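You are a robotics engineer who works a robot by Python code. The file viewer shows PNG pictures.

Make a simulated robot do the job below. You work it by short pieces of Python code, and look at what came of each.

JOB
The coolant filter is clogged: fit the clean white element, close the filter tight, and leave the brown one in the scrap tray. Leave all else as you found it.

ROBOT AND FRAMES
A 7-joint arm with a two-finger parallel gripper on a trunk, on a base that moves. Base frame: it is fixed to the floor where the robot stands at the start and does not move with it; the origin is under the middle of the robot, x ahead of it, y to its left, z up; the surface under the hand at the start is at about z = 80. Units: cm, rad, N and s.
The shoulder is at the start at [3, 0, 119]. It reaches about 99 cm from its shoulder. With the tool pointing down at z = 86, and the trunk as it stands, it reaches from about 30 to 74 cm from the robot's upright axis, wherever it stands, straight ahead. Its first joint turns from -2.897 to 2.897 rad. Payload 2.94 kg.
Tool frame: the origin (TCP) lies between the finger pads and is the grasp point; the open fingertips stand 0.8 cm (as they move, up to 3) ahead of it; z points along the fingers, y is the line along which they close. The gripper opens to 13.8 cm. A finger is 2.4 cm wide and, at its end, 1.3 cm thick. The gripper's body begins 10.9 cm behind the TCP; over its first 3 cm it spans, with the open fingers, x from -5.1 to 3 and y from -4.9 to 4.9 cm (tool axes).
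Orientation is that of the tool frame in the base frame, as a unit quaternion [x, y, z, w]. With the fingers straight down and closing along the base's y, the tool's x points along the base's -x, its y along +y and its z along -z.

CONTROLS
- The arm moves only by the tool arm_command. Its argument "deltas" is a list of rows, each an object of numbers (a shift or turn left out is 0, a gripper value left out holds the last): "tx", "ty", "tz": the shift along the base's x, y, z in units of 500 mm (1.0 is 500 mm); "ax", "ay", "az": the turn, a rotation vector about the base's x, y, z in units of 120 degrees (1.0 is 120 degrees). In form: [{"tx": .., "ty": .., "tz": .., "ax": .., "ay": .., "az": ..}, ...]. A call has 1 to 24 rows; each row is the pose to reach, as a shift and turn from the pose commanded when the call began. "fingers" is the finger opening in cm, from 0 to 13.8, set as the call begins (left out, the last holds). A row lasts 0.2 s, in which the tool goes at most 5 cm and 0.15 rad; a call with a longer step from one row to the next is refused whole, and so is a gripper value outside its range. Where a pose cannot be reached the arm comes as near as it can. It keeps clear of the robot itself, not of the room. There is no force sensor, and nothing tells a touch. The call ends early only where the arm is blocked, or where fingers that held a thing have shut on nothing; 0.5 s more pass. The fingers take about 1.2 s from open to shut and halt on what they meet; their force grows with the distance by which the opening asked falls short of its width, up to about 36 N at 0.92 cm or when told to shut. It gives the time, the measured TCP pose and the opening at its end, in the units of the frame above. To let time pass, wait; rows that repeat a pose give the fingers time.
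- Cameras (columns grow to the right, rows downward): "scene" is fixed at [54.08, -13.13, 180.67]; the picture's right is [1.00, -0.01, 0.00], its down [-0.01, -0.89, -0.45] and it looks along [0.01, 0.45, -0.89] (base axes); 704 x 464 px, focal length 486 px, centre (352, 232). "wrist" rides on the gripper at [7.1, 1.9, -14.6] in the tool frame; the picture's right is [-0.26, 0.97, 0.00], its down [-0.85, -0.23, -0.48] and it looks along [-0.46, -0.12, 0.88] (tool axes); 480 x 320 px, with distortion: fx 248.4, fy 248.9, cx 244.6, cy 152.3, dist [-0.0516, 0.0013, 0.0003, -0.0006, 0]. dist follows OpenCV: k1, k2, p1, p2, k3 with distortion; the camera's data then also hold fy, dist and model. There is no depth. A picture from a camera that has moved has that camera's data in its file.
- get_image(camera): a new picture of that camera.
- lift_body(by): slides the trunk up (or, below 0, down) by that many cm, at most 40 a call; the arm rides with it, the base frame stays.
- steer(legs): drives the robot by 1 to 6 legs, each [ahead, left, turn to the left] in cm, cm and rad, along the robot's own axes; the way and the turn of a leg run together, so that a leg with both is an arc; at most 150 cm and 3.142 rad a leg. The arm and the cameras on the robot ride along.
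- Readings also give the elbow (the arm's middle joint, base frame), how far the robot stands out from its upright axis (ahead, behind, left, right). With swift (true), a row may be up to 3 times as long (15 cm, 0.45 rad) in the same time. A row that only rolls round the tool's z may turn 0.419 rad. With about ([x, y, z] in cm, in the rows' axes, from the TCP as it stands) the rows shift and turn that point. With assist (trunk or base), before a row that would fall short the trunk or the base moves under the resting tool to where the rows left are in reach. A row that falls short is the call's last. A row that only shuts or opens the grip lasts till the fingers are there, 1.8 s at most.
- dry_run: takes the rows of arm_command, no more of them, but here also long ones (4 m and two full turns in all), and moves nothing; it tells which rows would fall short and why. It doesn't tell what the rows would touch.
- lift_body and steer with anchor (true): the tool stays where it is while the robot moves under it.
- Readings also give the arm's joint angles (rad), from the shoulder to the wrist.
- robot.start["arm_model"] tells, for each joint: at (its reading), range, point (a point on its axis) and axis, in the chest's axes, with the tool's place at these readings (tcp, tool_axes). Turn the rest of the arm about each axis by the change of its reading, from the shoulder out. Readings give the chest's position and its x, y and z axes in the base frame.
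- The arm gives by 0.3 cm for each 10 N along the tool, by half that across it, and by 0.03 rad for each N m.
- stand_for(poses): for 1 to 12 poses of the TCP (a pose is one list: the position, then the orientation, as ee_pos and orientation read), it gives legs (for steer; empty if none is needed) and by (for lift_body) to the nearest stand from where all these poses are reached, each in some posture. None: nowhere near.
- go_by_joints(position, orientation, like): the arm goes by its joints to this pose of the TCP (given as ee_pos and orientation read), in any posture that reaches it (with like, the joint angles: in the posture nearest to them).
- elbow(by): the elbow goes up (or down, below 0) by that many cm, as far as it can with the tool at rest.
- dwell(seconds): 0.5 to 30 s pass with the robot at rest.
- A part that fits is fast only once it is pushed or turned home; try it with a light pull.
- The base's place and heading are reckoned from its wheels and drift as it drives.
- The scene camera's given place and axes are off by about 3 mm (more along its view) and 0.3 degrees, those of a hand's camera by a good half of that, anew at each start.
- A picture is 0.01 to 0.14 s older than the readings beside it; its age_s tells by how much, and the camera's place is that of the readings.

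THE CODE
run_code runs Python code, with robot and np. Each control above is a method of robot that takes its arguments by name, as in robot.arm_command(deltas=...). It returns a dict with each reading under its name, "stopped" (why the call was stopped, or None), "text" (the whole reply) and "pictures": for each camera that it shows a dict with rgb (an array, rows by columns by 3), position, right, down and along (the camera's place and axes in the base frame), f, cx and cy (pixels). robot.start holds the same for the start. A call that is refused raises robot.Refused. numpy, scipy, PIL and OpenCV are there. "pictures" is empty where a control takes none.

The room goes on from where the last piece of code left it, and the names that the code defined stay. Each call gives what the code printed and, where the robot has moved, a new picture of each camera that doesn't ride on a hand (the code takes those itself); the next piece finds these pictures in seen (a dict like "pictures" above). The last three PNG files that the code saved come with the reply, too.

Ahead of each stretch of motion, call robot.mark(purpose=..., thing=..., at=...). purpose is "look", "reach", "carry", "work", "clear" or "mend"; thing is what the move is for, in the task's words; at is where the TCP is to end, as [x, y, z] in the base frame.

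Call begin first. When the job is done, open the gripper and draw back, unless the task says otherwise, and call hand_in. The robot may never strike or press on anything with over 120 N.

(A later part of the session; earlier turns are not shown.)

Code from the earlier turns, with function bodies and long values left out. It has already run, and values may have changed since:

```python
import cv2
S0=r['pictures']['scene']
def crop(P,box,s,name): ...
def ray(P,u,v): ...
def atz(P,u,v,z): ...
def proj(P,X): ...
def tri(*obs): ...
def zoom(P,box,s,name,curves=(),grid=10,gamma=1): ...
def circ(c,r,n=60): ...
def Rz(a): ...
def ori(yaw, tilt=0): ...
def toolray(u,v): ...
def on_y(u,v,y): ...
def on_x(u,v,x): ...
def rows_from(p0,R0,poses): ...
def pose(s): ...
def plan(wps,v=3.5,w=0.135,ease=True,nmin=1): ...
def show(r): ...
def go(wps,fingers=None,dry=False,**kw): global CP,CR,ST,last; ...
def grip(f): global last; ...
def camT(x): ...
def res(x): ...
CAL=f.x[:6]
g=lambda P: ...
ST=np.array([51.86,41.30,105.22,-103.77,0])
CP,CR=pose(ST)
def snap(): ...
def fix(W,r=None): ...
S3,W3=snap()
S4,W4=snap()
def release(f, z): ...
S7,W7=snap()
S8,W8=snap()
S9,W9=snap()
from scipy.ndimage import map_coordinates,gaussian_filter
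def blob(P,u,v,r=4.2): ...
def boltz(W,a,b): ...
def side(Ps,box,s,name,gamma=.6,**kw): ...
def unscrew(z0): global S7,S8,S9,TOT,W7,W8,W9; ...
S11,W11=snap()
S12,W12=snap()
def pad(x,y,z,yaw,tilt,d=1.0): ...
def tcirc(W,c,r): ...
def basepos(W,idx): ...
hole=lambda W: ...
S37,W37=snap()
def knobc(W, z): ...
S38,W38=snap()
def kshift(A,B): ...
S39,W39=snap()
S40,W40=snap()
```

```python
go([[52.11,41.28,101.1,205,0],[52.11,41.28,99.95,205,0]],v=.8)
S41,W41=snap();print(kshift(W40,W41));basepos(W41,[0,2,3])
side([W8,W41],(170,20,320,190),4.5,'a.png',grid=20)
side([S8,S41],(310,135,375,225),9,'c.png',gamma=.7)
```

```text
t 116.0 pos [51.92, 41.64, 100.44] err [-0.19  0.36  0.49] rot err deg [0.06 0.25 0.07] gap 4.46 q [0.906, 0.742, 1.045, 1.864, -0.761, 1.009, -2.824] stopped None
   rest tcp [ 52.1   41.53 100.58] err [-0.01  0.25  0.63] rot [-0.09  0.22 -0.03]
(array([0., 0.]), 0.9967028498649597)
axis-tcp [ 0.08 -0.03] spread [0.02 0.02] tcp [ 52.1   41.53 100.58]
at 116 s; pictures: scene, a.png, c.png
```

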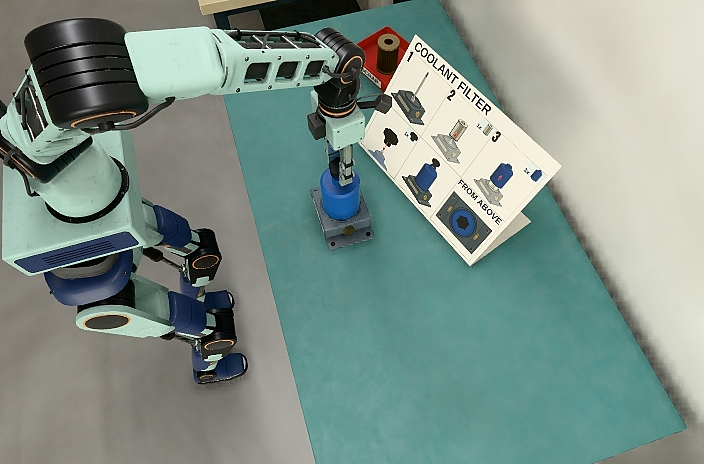

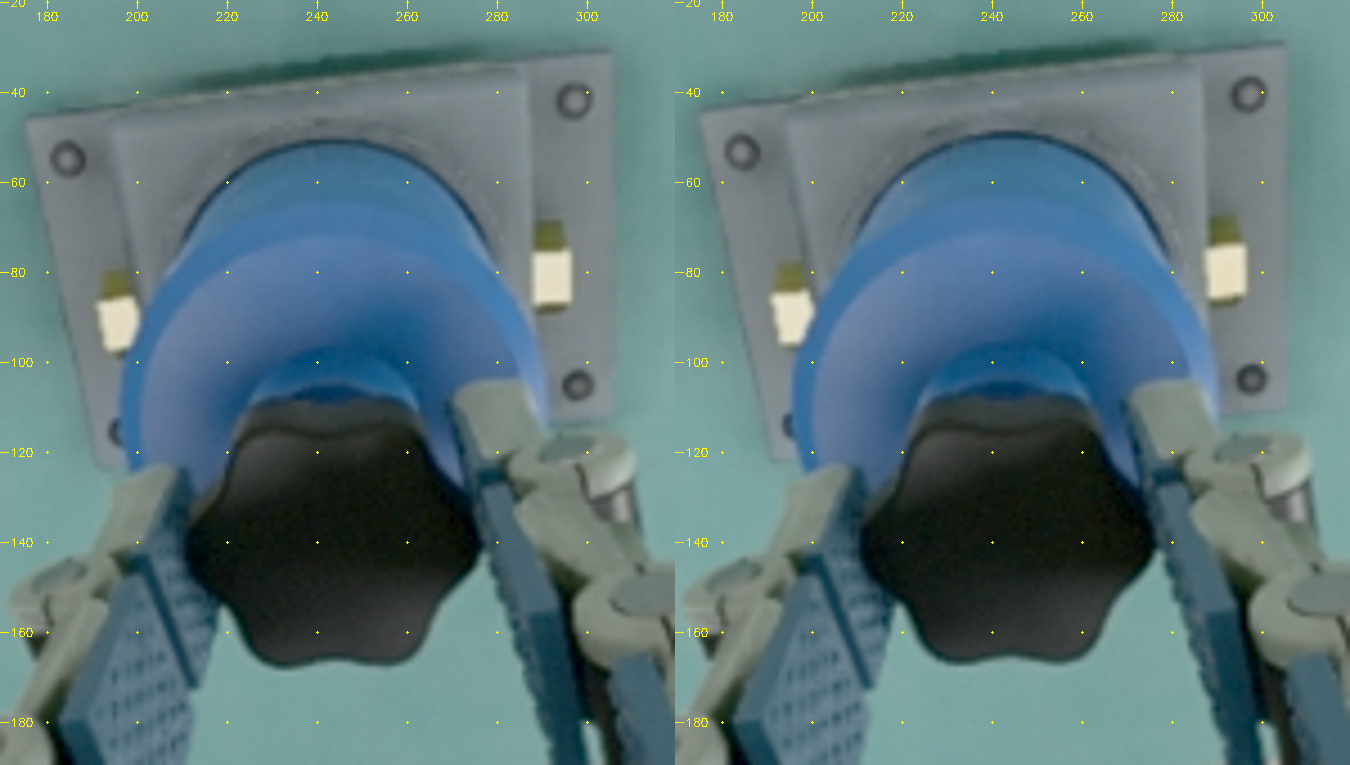

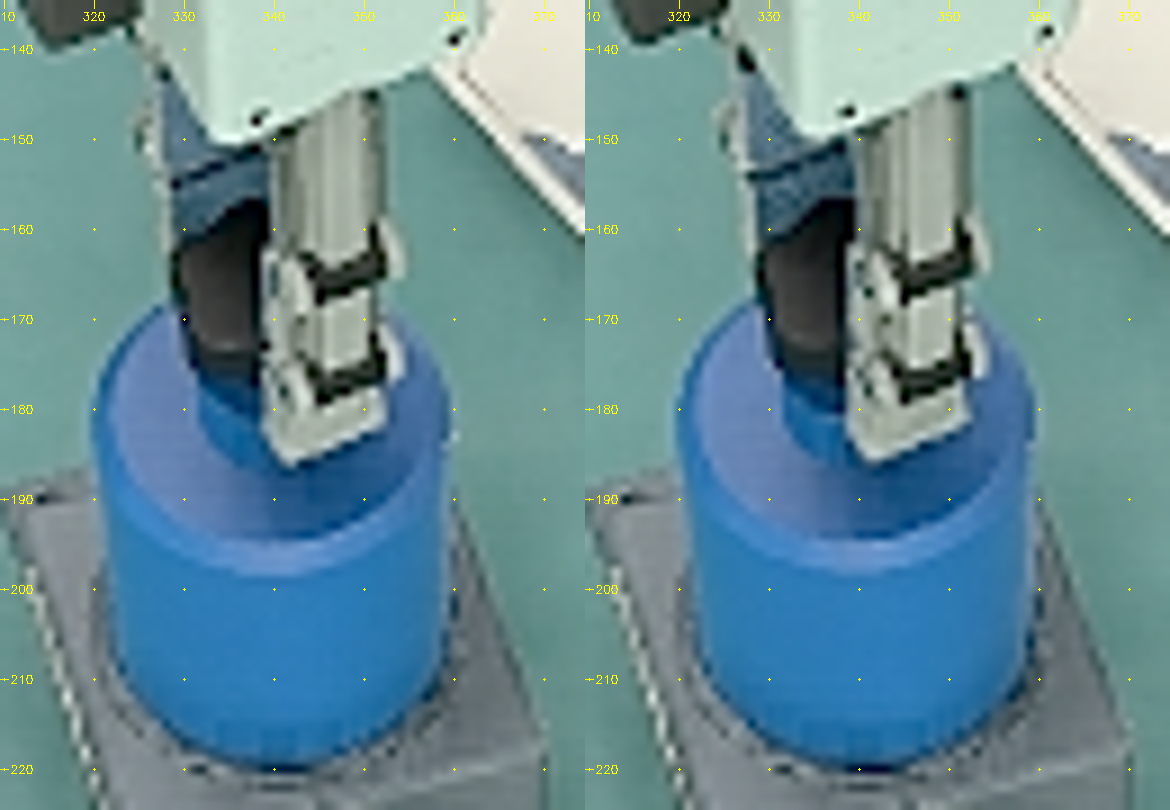

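```python
robot.mark(purpose='work',thing='filter knob',at=[52.0,41.6,100.2])
C=np.array([52.07,41.38])
go([[*C,99.8,-155,0]],w=.39);IN=360
S42,W42=snap();print(kshift(W40,W42));basepos(W42,[0,2,3])
go([[*C,100.75,-155,0]],nmin=2)
S43,W43=snap();print(kshift(W40,W43));basepos(W43,[0,2,3])
side([W41,W42,W43],(170,20,320,190),3.4,'a.png',grid=20)
side([S41,S42,S43],(310,135,375,225),7.5,'c.png',gamma=.7)
```

```text
t 120.0 pos [51.98, 41.61, 100.48] err [-0.09  0.23  0.68] rot err deg [ 0.14 -0.09  0.43] gap 4.46 q [-0.182, 0.501, -0.396, 1.871, 0.26, 0.819, 2.63] stopped None
   rest tcp [ 51.92  41.51 100.39] err [-0.15  0.13  0.59] rot [ 0.15 -0.13  0.24]
(array([ 0.  , -0.12]), 0.9962577223777771)
axis-tcp [0.12 0.02] spread [0.02 0.  ] tcp [ 51.92  41.51 100.39]
t 120.6 pos [51.99, 41.61, 100.49] err [-0.08  0.23 -0.26] rot err deg [0.11 0.02 0.18] gap 4.46 q [-0.185, 0.496, -0.4, 1.876, 0.258, 0.82, 2.635] stopped None
   rest tcp [ 52.06  41.49 100.37] err [-0.01  0.11 -0.38] rot [ 0.01 -0.02  0.16]
(array([ 0.  , -0.12]), 0.9949133396148682)
axis-tcp [ 0.11 -0.02] spread [0.01 0.01] tcp [ 52.06  41.49 100.37]
at 121 s; pictures: scene, a.png, c.png
```

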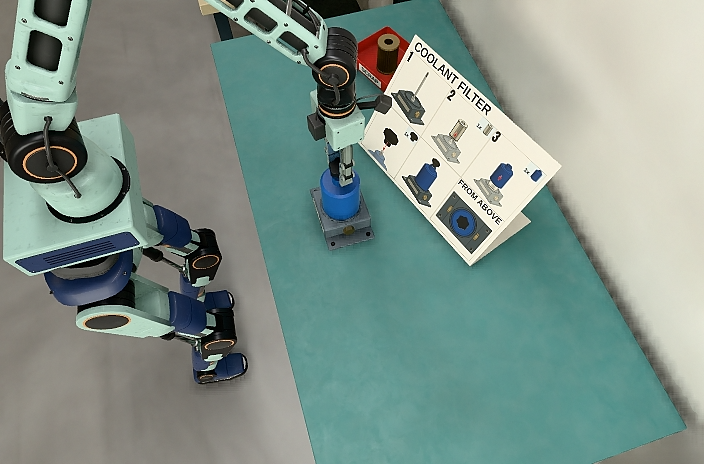

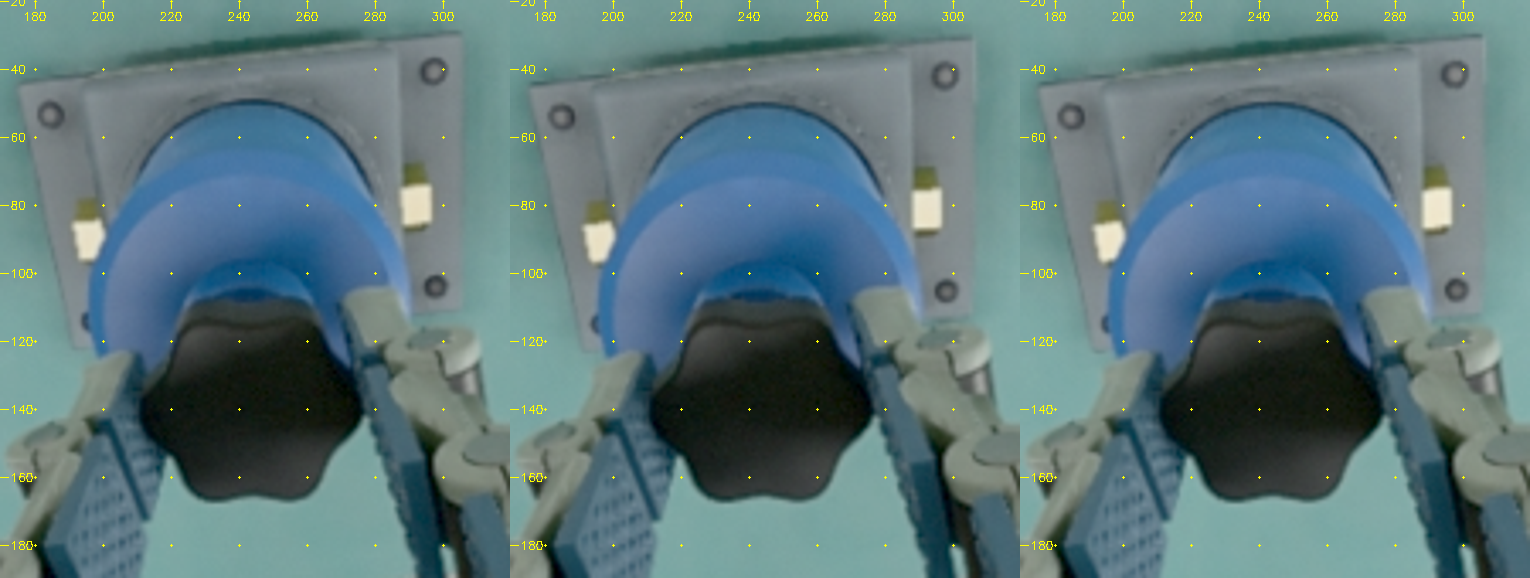

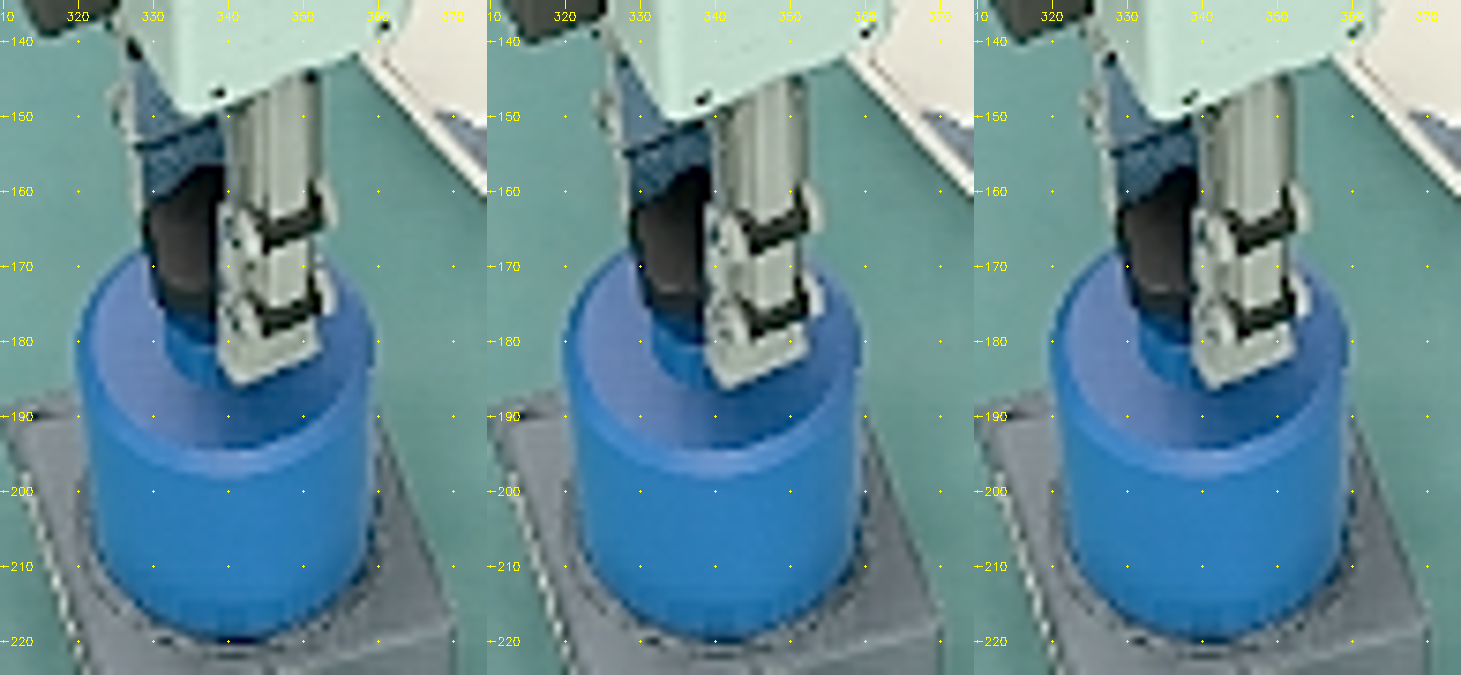

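```python
def lobe(W):
    # phase of the six lobes in the tool frame, from the outline away from the fingers
    Cm=camT(CAL);A=np.asarray(W['rgb']).astype(float);M=gaussian_filter(A.max(2)-A.min(2),.5)
    th=np.radians(np.arange(0,360,2.));rs=np.arange(1.4,2.8,.02);R=[]
    for t in th:
        p=proj(Cm,np.c_[rs*np.cos(t),rs*np.sin(t),np.full(len(rs),.85)]);I=map_coordinates(M,[p[:,1],p[:,0]],order=1)
        R.append(rs[np.argmax(I>22)])
    R=np.array(R);m=(th>np.radians(125))&(th<np.radians(245))
    X=np.c_[np.ones(len(th)),np.cos(th),np.sin(th),np.cos(6*th),np.sin(6*th)]
    c=np.linalg.lstsq(X[m],R[m],rcond=None)[0]
    return round(np.degrees(np.arctan2(c[4],c[3]))/6%60,1),round(np.hypot(c[3],c[4]),2)
print(lobe(W4),lobe(W41),lobe(W43))
def regrip(z0,yaw=205):
    global S7,W7,S8,W8
    release(6.3,z0)
    go([[*C,z0,yaw,0]],w=.40)
    S7,W7=snap()
    grip(0)
    S8,W8=snap();print('lobe',lobe(W8))
def screw(deg,z,w=.39):
    global IN,S9,W9
    r=go([[*C,z,ST[3]-deg,0]],w=w);IN+=deg
    S9,W9=snap();print('IN',IN,'lobe',lobe(W9))
    return np.degrees((W9['R']*CR.inv()).as_rotvec()[2])
regrip(100.05);e=screw(360,99.8)
A1=(W8,W9)
if abs(e)<1 and abs(lobe(W9)[0]-lobe(W8)[0])<2:
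    regrip(99.95);e=screw(360,99.7)
side([A1[1],W8,W9],(170,20,320,190),3.4,'a.png',grid=20)
side([S41,S8,S9],(310,135,375,225),7.5,'c.png',gamma=.7)
```

```text
(np.float64(59.6), np.float64(0.16)) (np.float64(44.2), np.float64(0.16)) (np.float64(44.5), np.float64(0.16))
t 121.5 pos [52.13, 41.73, 100.33] err [0.06 0.35 0.28] rot err deg [0.11 0.02 0.18] gap 6.32 q [-0.183, 0.506, -0.398, 1.868, 0.262, 0.819, 2.634] stopped None
t 125.6 pos [52.02, 41.76, 100.23] err [-0.05  0.38  0.18] rot err deg [-0.31 -0.19  0.41] gap 6.32 q [0.894, 0.728, 1.028, 1.874, -0.759, 0.988, -2.826] stopped None
   rest tcp [ 52.05  41.57 100.24] err [-0.02  0.19  0.19] rot [-0.27 -0.29  0.25]
t 126.6 pos [52.11, 41.71, 100.26] err [0.04 0.33 0.21] rot err deg [-0.14  0.09  0.43] gap 4.48 q [0.894, 0.731, 1.028, 1.868, -0.756, 0.993, -2.833] stopped None
   rest tcp [ 52.14  41.62 100.18] err [0.07 0.24 0.13] rot [-0.22  0.04  0.36]
lobe (np.float64(44.1), np.float64(0.14))
t 130.6 pos [52.05, 41.56, 100.23] err [-0.02  0.18  0.43] rot err deg [-0.04 -0.36 -0.29] gap 4.48 q [-0.185, 0.504, -0.398, 1.874, 0.262, 0.808, 2.642] stopped None
   rest tcp [ 52.15  41.63 100.12] err [0.08 0.25 0.32] rot [ 0.   -0.39 -0.35]
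IN 720 lobe (np.float64(44.2), np.float64(0.14))
t 131.5 pos [52.08, 41.54, 100.21] err [0.01 0.16 0.26] rot err deg [0.11 0.02 0.18] gap 6.33 q [-0.182, 0.508, -0.396, 1.869, 0.26, 0.813, 2.634] stopped None
t 135.6 pos [52.0, 41.67, 100.23] err [-0.07  0.29  0.28] rot err deg [-0.22 -0.05  0.54] gap 6.33 q [0.888, 0.724, 1.016, 1.873, -0.75, 0.983, -2.838] stopped None
   rest tcp [ 52.12  41.44 100.1 ] err [0.05 0.06 0.15] rot [-0.24 -0.07  0.4 ]
t 136.8 pos [51.99, 41.72, 100.24] err [-0.08  0.34  0.29] rot err deg [-0.11 -0.02 -0.04] gap 4.48 q [0.899, 0.735, 1.035, 1.869, -0.761, 0.997, -2.82] stopped None
   rest tcp [ 52.22  41.58 100.04] err [0.15 0.2  0.09] rot [-0.21 -0.04 -0.06]
lobe (np.float64(44.8), np.float64(0.15))
t 140.8 pos [51.95, 41.58, 100.04] err [-0.12  0.2   0.34] rot err deg [-0.09 -0.14  0.07] gap 4.48 q [-0.202, 0.511, -0.419, 1.873, 0.272, 0.813, 2.628] stopped None
   rest tcp [ 52.06  41.42 100.06] err [-0.01  0.04  0.36] rot [-0.3  -0.06  0.03]
IN 1080 lobe (np.float64(45.2), np.float64(0.15))
at 141 s; pictures: scene, a.png, c.png
```

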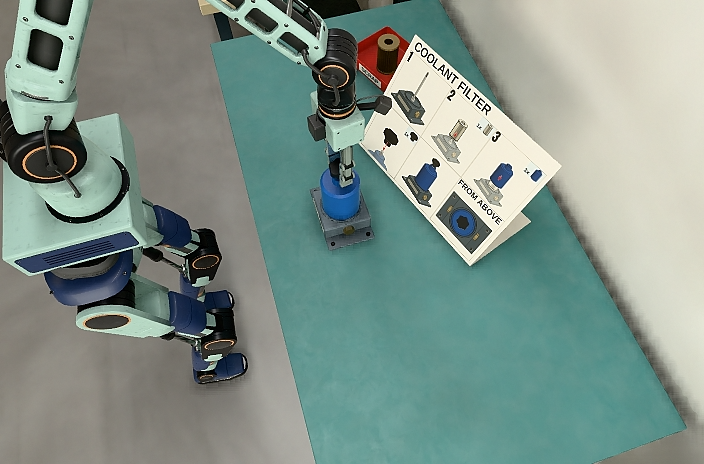

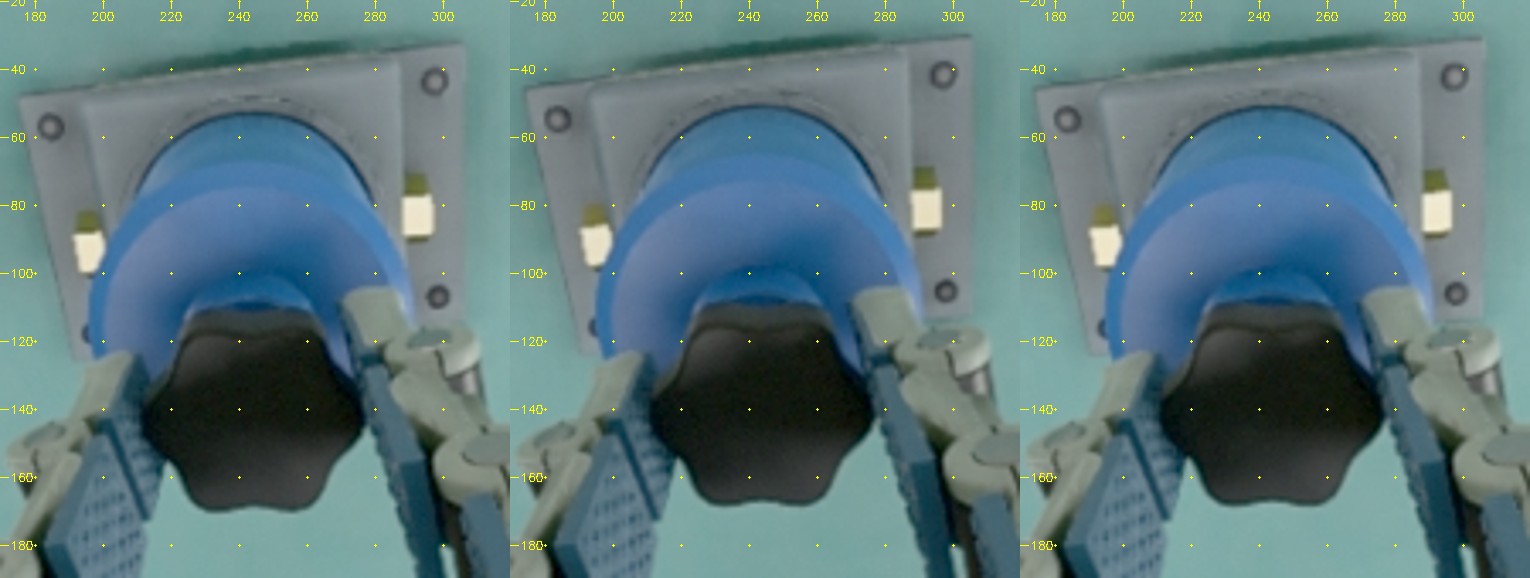

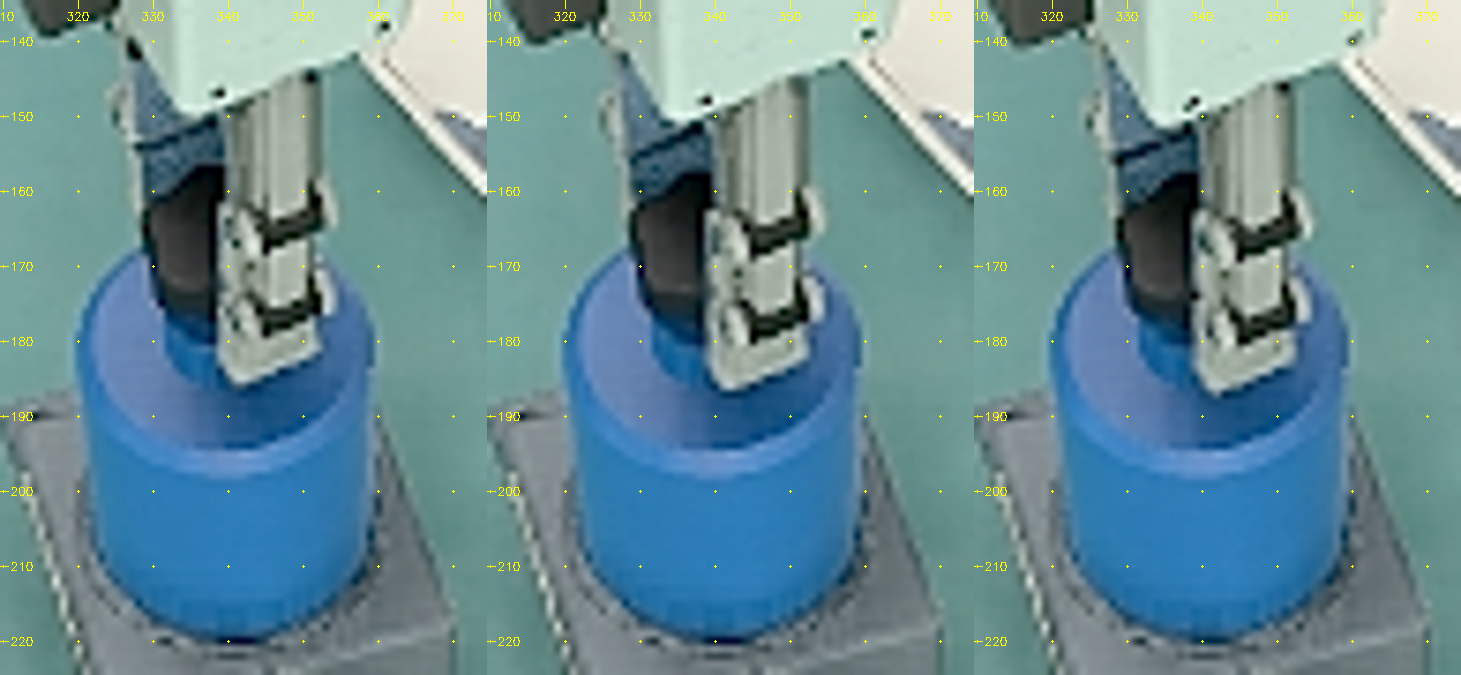

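```python
regrip(99.85);l0=lobe(W8)[0]
for deg,z in [(135,99.72),(45,99.7),(45,99.68),(45,99.66),(45,99.65),(45,99.63)]:
    e=screw(deg,z,w=.33)
    sl=(lobe(W9)[0]-l0+30)%60-30
    if abs(e)>1.1 or abs(sl)>3: break
side([W4,W8,W9],(170,20,320,190),3.4,'a.png',grid=20)
side([S4,S8,S9],(310,135,375,225),7.5,'c.png',gamma=.7)
```

```text
t 141.9 pos [51.99, 41.65, 100.15] err [-0.08  0.27  0.3 ] rot err deg [-0.09 -0.14 -0.04] gap 6.33 q [-0.204, 0.51, -0.419, 1.873, 0.271, 0.815, 2.63] stopped None
t 145.8 pos [52.05, 41.65, 100.08] err [-0.02  0.27  0.23] rot err deg [-0.29 -0.3   0.43] gap 6.33 q [0.892, 0.73, 1.023, 1.874, -0.759, 0.984, -2.831] stopped None
   rest tcp [ 52.04  41.52 100.01] err [-0.03  0.14  0.16] rot [-0.24 -0.32  0.36]
t 146.9 pos [52.03, 41.65, 100.08] err [-0.04  0.27  0.23] rot err deg [-0.2  -0.16  0.29] gap 4.48 q [0.894, 0.73, 1.023, 1.874, -0.757, 0.983, -2.829] stopped None
   rest tcp [52.11 41.59 99.99] err [0.04 0.21 0.14] rot [-0.19 -0.21  0.27]
lobe (np.float64(45.2), np.float64(0.15))
t 149.1 pos [51.98, 41.45, 99.99] err [-0.09  0.07  0.27] rot err deg [ 0.06  0.32 -0.11] gap 4.48 q [0.527, 0.527, 0.492, 1.869, -0.326, 0.831, -0.805] stopped None
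   rest tcp [ 51.91  41.59 100.01] err [-0.16  0.21  0.29] rot [-0.04  0.34 -0.19]
IN 1215 lobe (np.float64(45.6), np.float64(0.15))
t 150.3 pos [51.93, 41.49, 99.97] err [-0.14  0.11  0.27] rot err deg [0.15 0.39 0.07] gap 4.48 q [0.379, 0.497, 0.302, 1.869, -0.192, 0.812, -0.133] stopped None
   rest tcp [51.83 41.66 99.9 ] err [-0.24  0.28  0.2 ] rot [ 0.16  0.39 -0.04]
IN 1260 lobe (np.float64(45.5), np.float64(0.16))
t 151.4 pos [51.88, 41.52, 99.95] err [-0.19  0.14  0.27] rot err deg [0.27 0.19 0.08] gap 4.48 q [0.227, 0.48, 0.113, 1.873, -0.066, 0.794, 0.548] stopped None
   rest tcp [52.   41.81 99.93] err [-0.07  0.43  0.25] rot [ 0.35  0.15 -0.  ]
IN 1305 lobe (np.float64(45.7), np.float64(0.15))
t 152.5 pos [51.96, 41.71, 100.02] err [-0.11  0.33  0.36] rot err deg [ 0.13 -0.22 -0.25] gap 4.48 q [0.098, 0.476, -0.045, 1.878, 0.033, 0.787, 1.26] stopped None
   rest tcp [52.06 41.75 99.82] err [-0.01  0.37  0.16] rot [ 0.21 -0.18 -0.35]
IN 1350 lobe (np.float64(45.9), np.float64(0.15))
t 153.6 pos [51.99, 41.74, 99.93] err [-0.08  0.36  0.28] rot err deg [ 0.13 -0.19 -0.11] gap 4.48 q [-0.056, 0.485, -0.234, 1.878, 0.155, 0.791, 1.941] stopped None
   rest tcp [ 52.1  41.6 100. ] err [0.03 0.22 0.35] rot [ 0.11 -0.35 -0.22]
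IN 1395 lobe (np.float64(45.3), np.float64(0.15))
t 154.7 pos [52.04, 41.7, 99.92] err [-0.03  0.32  0.29] rot err deg [-0.06 -0.25 -0.04] gap 4.48 q [-0.209, 0.513, -0.428, 1.874, 0.283, 0.81, 2.621] stopped None
   rest tcp [52.05 41.53 99.93] err [-0.02  0.15  0.3 ] rot [-0.13 -0.34 -0.04]
IN 1440 lobe (np.float64(45.2), np.float64(0.15))
at 155 s; pictures: scene, a.png, c.png
```

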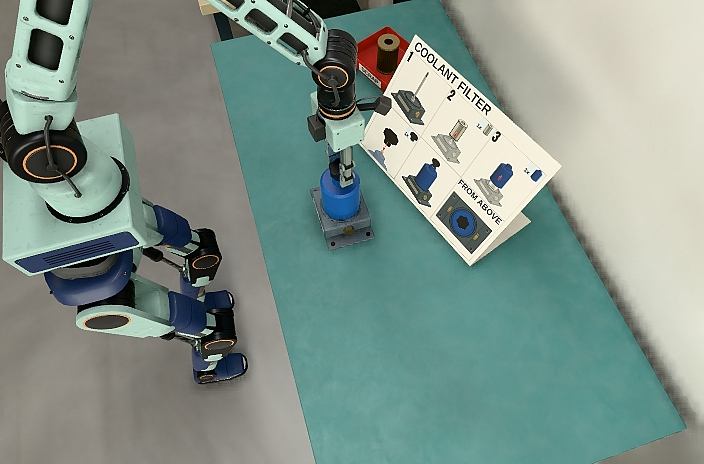

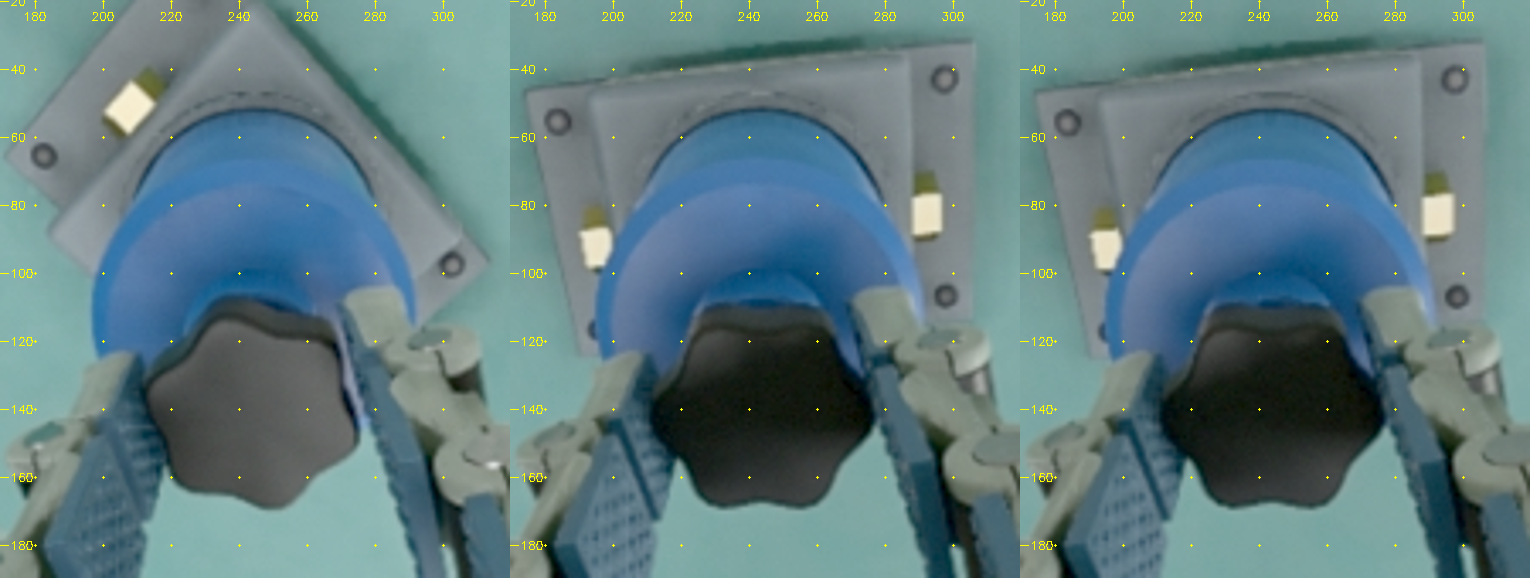

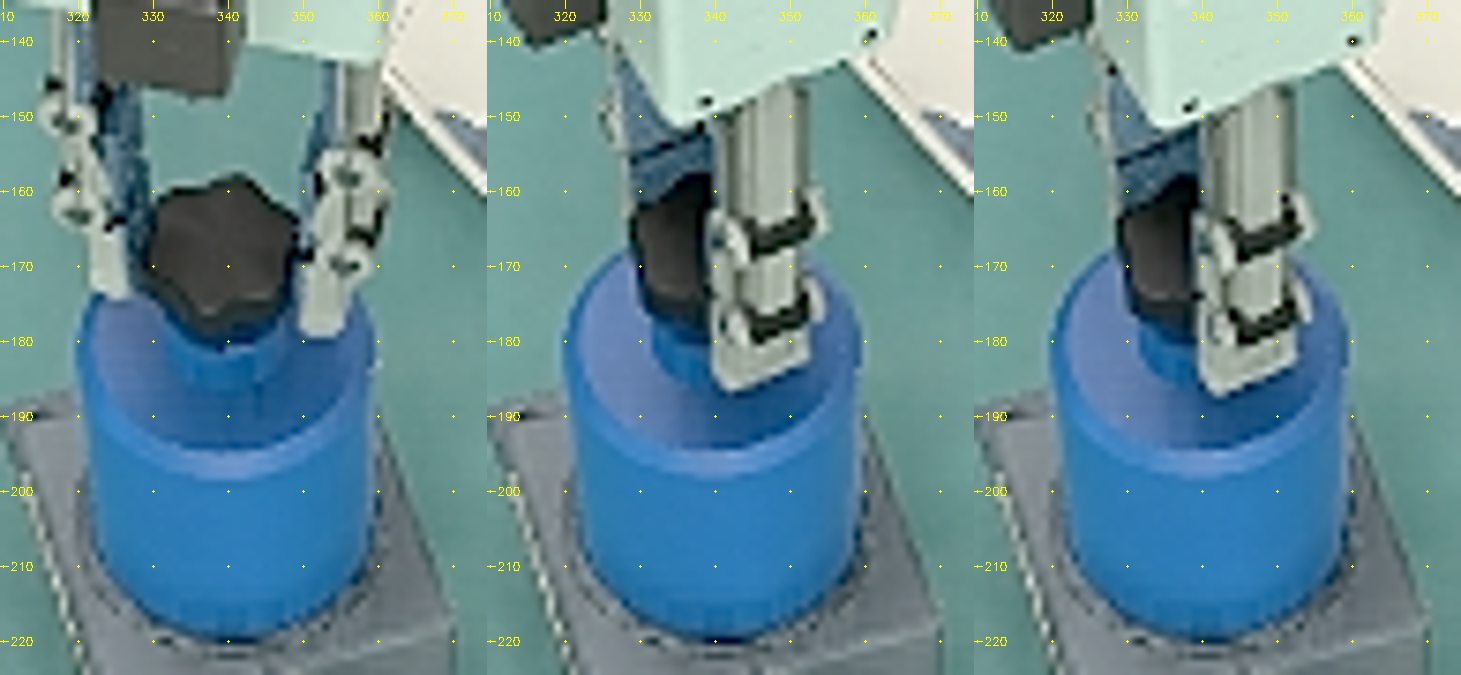

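```python
C=np.array([52.05,41.42])
regrip(99.8,yaw=115);l0=lobe(W8)[0]
for deg,z in [(50,99.68),(50,99.66),(50,99.65),(40,99.63),(40,99.62),(40,99.6)]:
    e=screw(deg,z,w=.33)
    sl=(lobe(W9)[0]-l0+30)%60-30
    if abs(e)>1.1 or abs(sl)>3: break
side([W4,W8,W9],(170,20,320,190),3.4,'a.png',grid=20)
side([S4,S8,S9],(310,135,375,225),7.5,'c.png',gamma=.7)
```

```text
t 155.6 pos [52.08, 41.87, 99.98] err [0.03 0.45 0.18] rot err deg [-0.06 -0.25 -0.04] gap 6.34 q [-0.211, 0.511, -0.428, 1.874, 0.281, 0.81, 2.625] stopped None
t 158.7 pos [51.97, 41.53, 99.95] err [-0.08  0.11  0.15] rot err deg [-0.25  0.03  0.42] gap 6.34 q [0.653, 0.572, 0.663, 1.869, -0.461, 0.86, -1.489] stopped None
   rest tcp [52.02 41.5  99.88] err [-0.03  0.08  0.08] rot [-0.33  0.16  0.28]
t 159.9 pos [51.92, 41.48, 99.95] err [-0.13  0.06  0.15] rot err deg [0.09 0.35 0.48] gap 4.49 q [0.658, 0.574, 0.667, 1.869, -0.456, 0.86, -1.497] stopped None
   rest tcp [51.94 41.45 99.92] err [-0.11  0.03  0.12] rot [-0.06  0.34  0.36]
lobe (np.float64(16.2), np.float64(0.15))
t 161.0 pos [51.92, 41.77, 99.88] err [-0.13  0.35  0.2 ] rot err deg [0.19 0.12 1.49] gap 4.5 q [0.499, 0.522, 0.457, 1.873, -0.302, 0.815, -0.764] stopped None
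   rest tcp [51.97 41.7  99.8 ] err [-0.08  0.28  0.12] rot [0.2  0.03 1.38]
IN 1490 lobe (np.float64(2.7), np.float64(0.17))
at 161 s; pictures: scene, a.png, c.png
```

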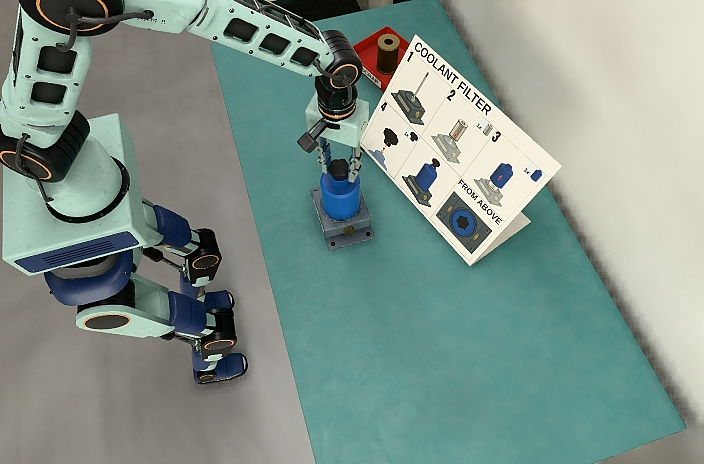

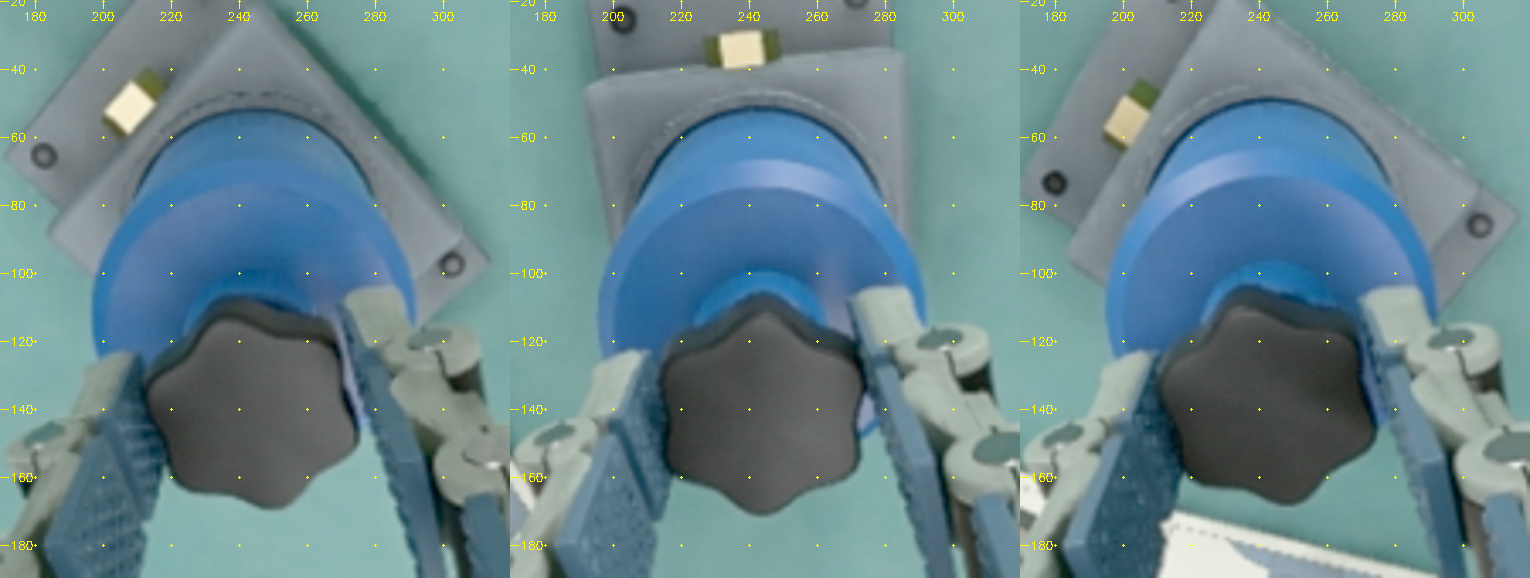

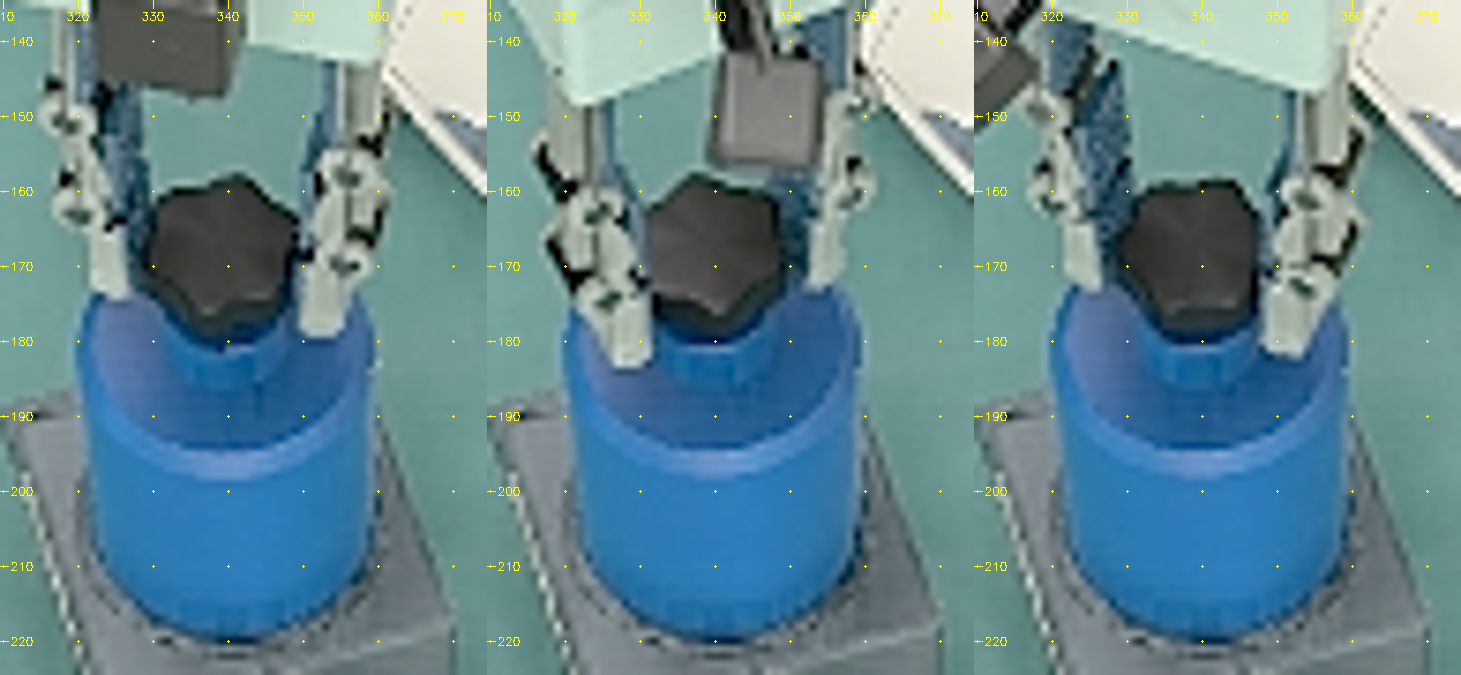

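```python
S44,W44=S9,W9
l1=lobe(W9)[0];e=screw(20,99.68,w=.2)
print('slip',(lobe(W9)[0]-l1+30)%60-30,'lag',e)
side([S0,S44,S9],(312,150,368,228),9,'c.png',gamma=.8)
def prof(S,u0,u1,v0,v1): return np.asarray(S['rgb']).astype(float)[v0:v1,u0:u1].mean(1)
for S in (S0,S3,S41,S44,S9):
    print(prof(S,337,343,191,202)[:,0].round(0),prof(S,338,343,215,225)[:,2].round(0))
```

```text
t 161.9 pos [51.98, 41.69, 99.94] err [-0.07  0.27  0.26] rot err deg [-0.13  0.32  1.16] gap 4.5 q [0.426, 0.511, 0.37, 1.866, -0.246, 0.813, -0.454] stopped None
   rest tcp [52.04 41.92 99.92] err [-0.01  0.5   0.24] rot [-0.06  0.35  1.13]
IN 1510 lobe (np.float64(42.1), np.float64(0.16))
slip -20.599999999999994 lag 1.1265930592112978
[36. 36. 42. 30. 65. 77. 74. 69. 18. 23. 23.] [145. 136. 133. 122.  90.  35. 110.  56. 112. 103.]
[17. 16. 18.  6. 56. 75. 69. 63. 22. 24. 24.] [146. 136. 133. 121.  90.  37. 105.  53. 105.  96.]
[24. 24. 27. 15. 71. 67. 66. 46. 22. 24. 23.] [144. 133. 131. 118.  87.  30. 104.  52. 101.  93.]
[14. 13. 17.  0. 71. 68. 67. 46. 22. 23. 24.] [143. 133. 131. 117.  87.  45. 105.  52. 102.  93.]
[21. 22. 24.  9. 72. 69. 69. 47. 23. 24. 24.] [144. 134. 131. 117.  87.  49. 104.  53. 106.  95.]
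at 162 s; pictures: scene, c.png
```

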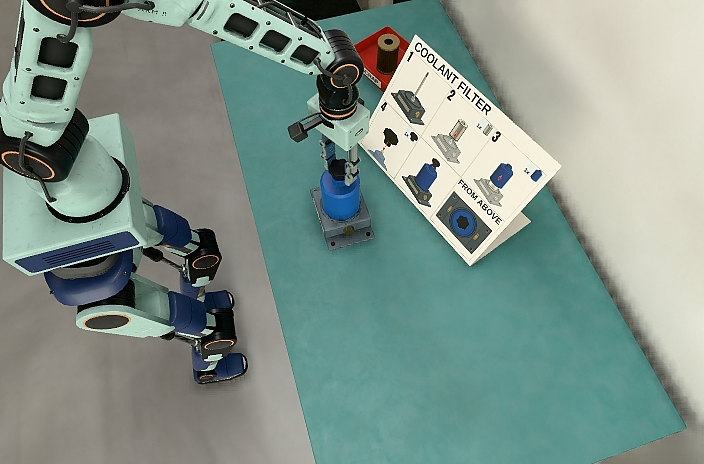

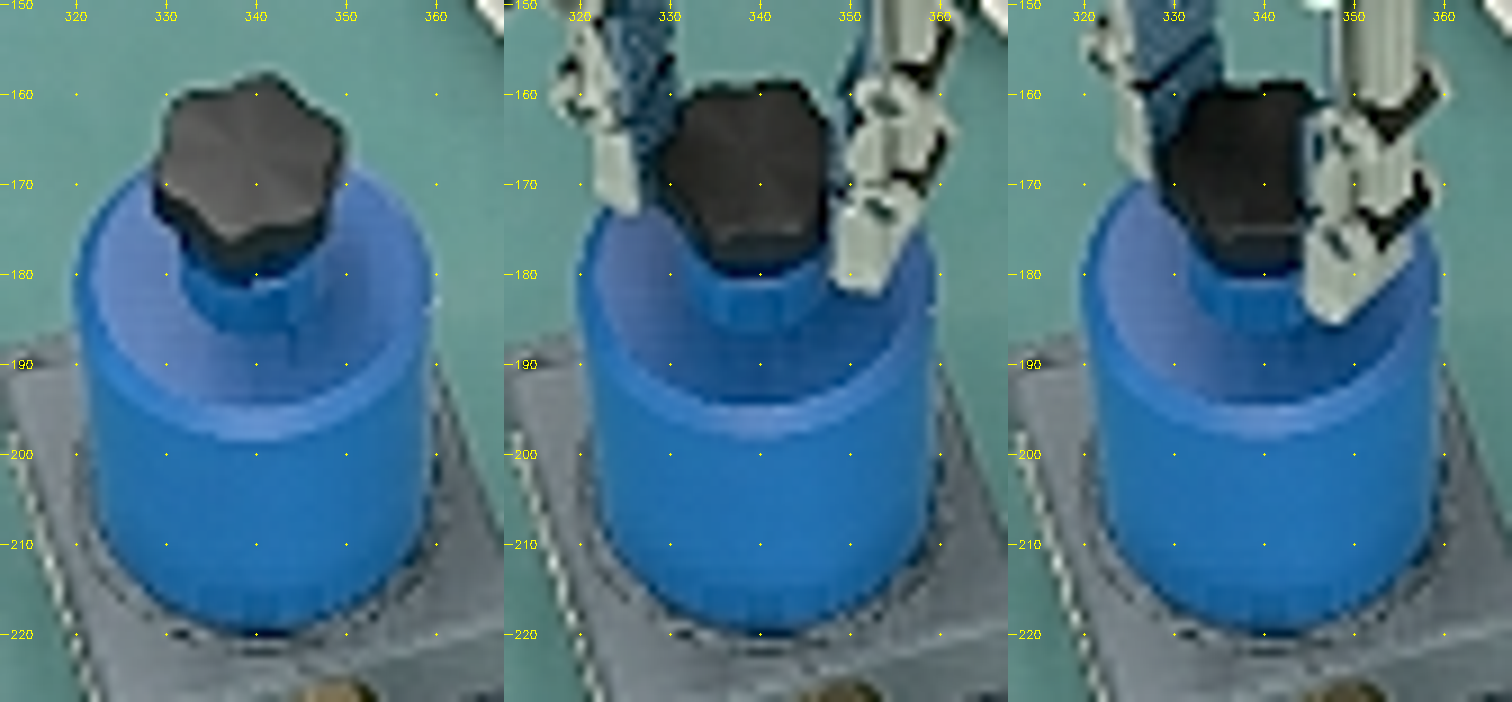

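```python
robot.mark(purpose='clear',thing='filter knob',at=[39,42,114])
go([[*C,99.85,ST[3],0]],fingers=13.8,nmin=2)
r=go([[*C,105,42,0],[47,41.6,111.5,30,0],[39,42,114,16,0]])
S50,W50=snap()
side([S0,S50],(290,10,590,390),2.5,'a.png',gamma=1,grid=50)
side([S0,S50],(305,150,380,255),8,'c.png',gamma=.8)
zoom(W50,(0,0,480,320),2.4,'b.png',grid=0)
```

```text
t 163.6 pos [51.99, 41.64, 100.03] err [-0.06  0.22  0.18] rot err deg [0.02 0.26 0.43] gap 13.77 q [0.426, 0.506, 0.367, 1.868, -0.241, 0.815, -0.445] stopped None
t 166.3 pos [38.87, 42.19, 114.18] err [-0.13  0.19  0.18] rot err deg [ 0.26 -0.2   0.21] gap 13.77 q [0.119, -0.051, 0.052, 2.121, 0.009, 1.066, -0.07] stopped None
   rest tcp [ 38.85  42.27 114.01] err [-0.15  0.27  0.01] rot [ 0.35 -0.11  0.09]
at 166 s; pictures: scene, a.png, c.png, b.png
```

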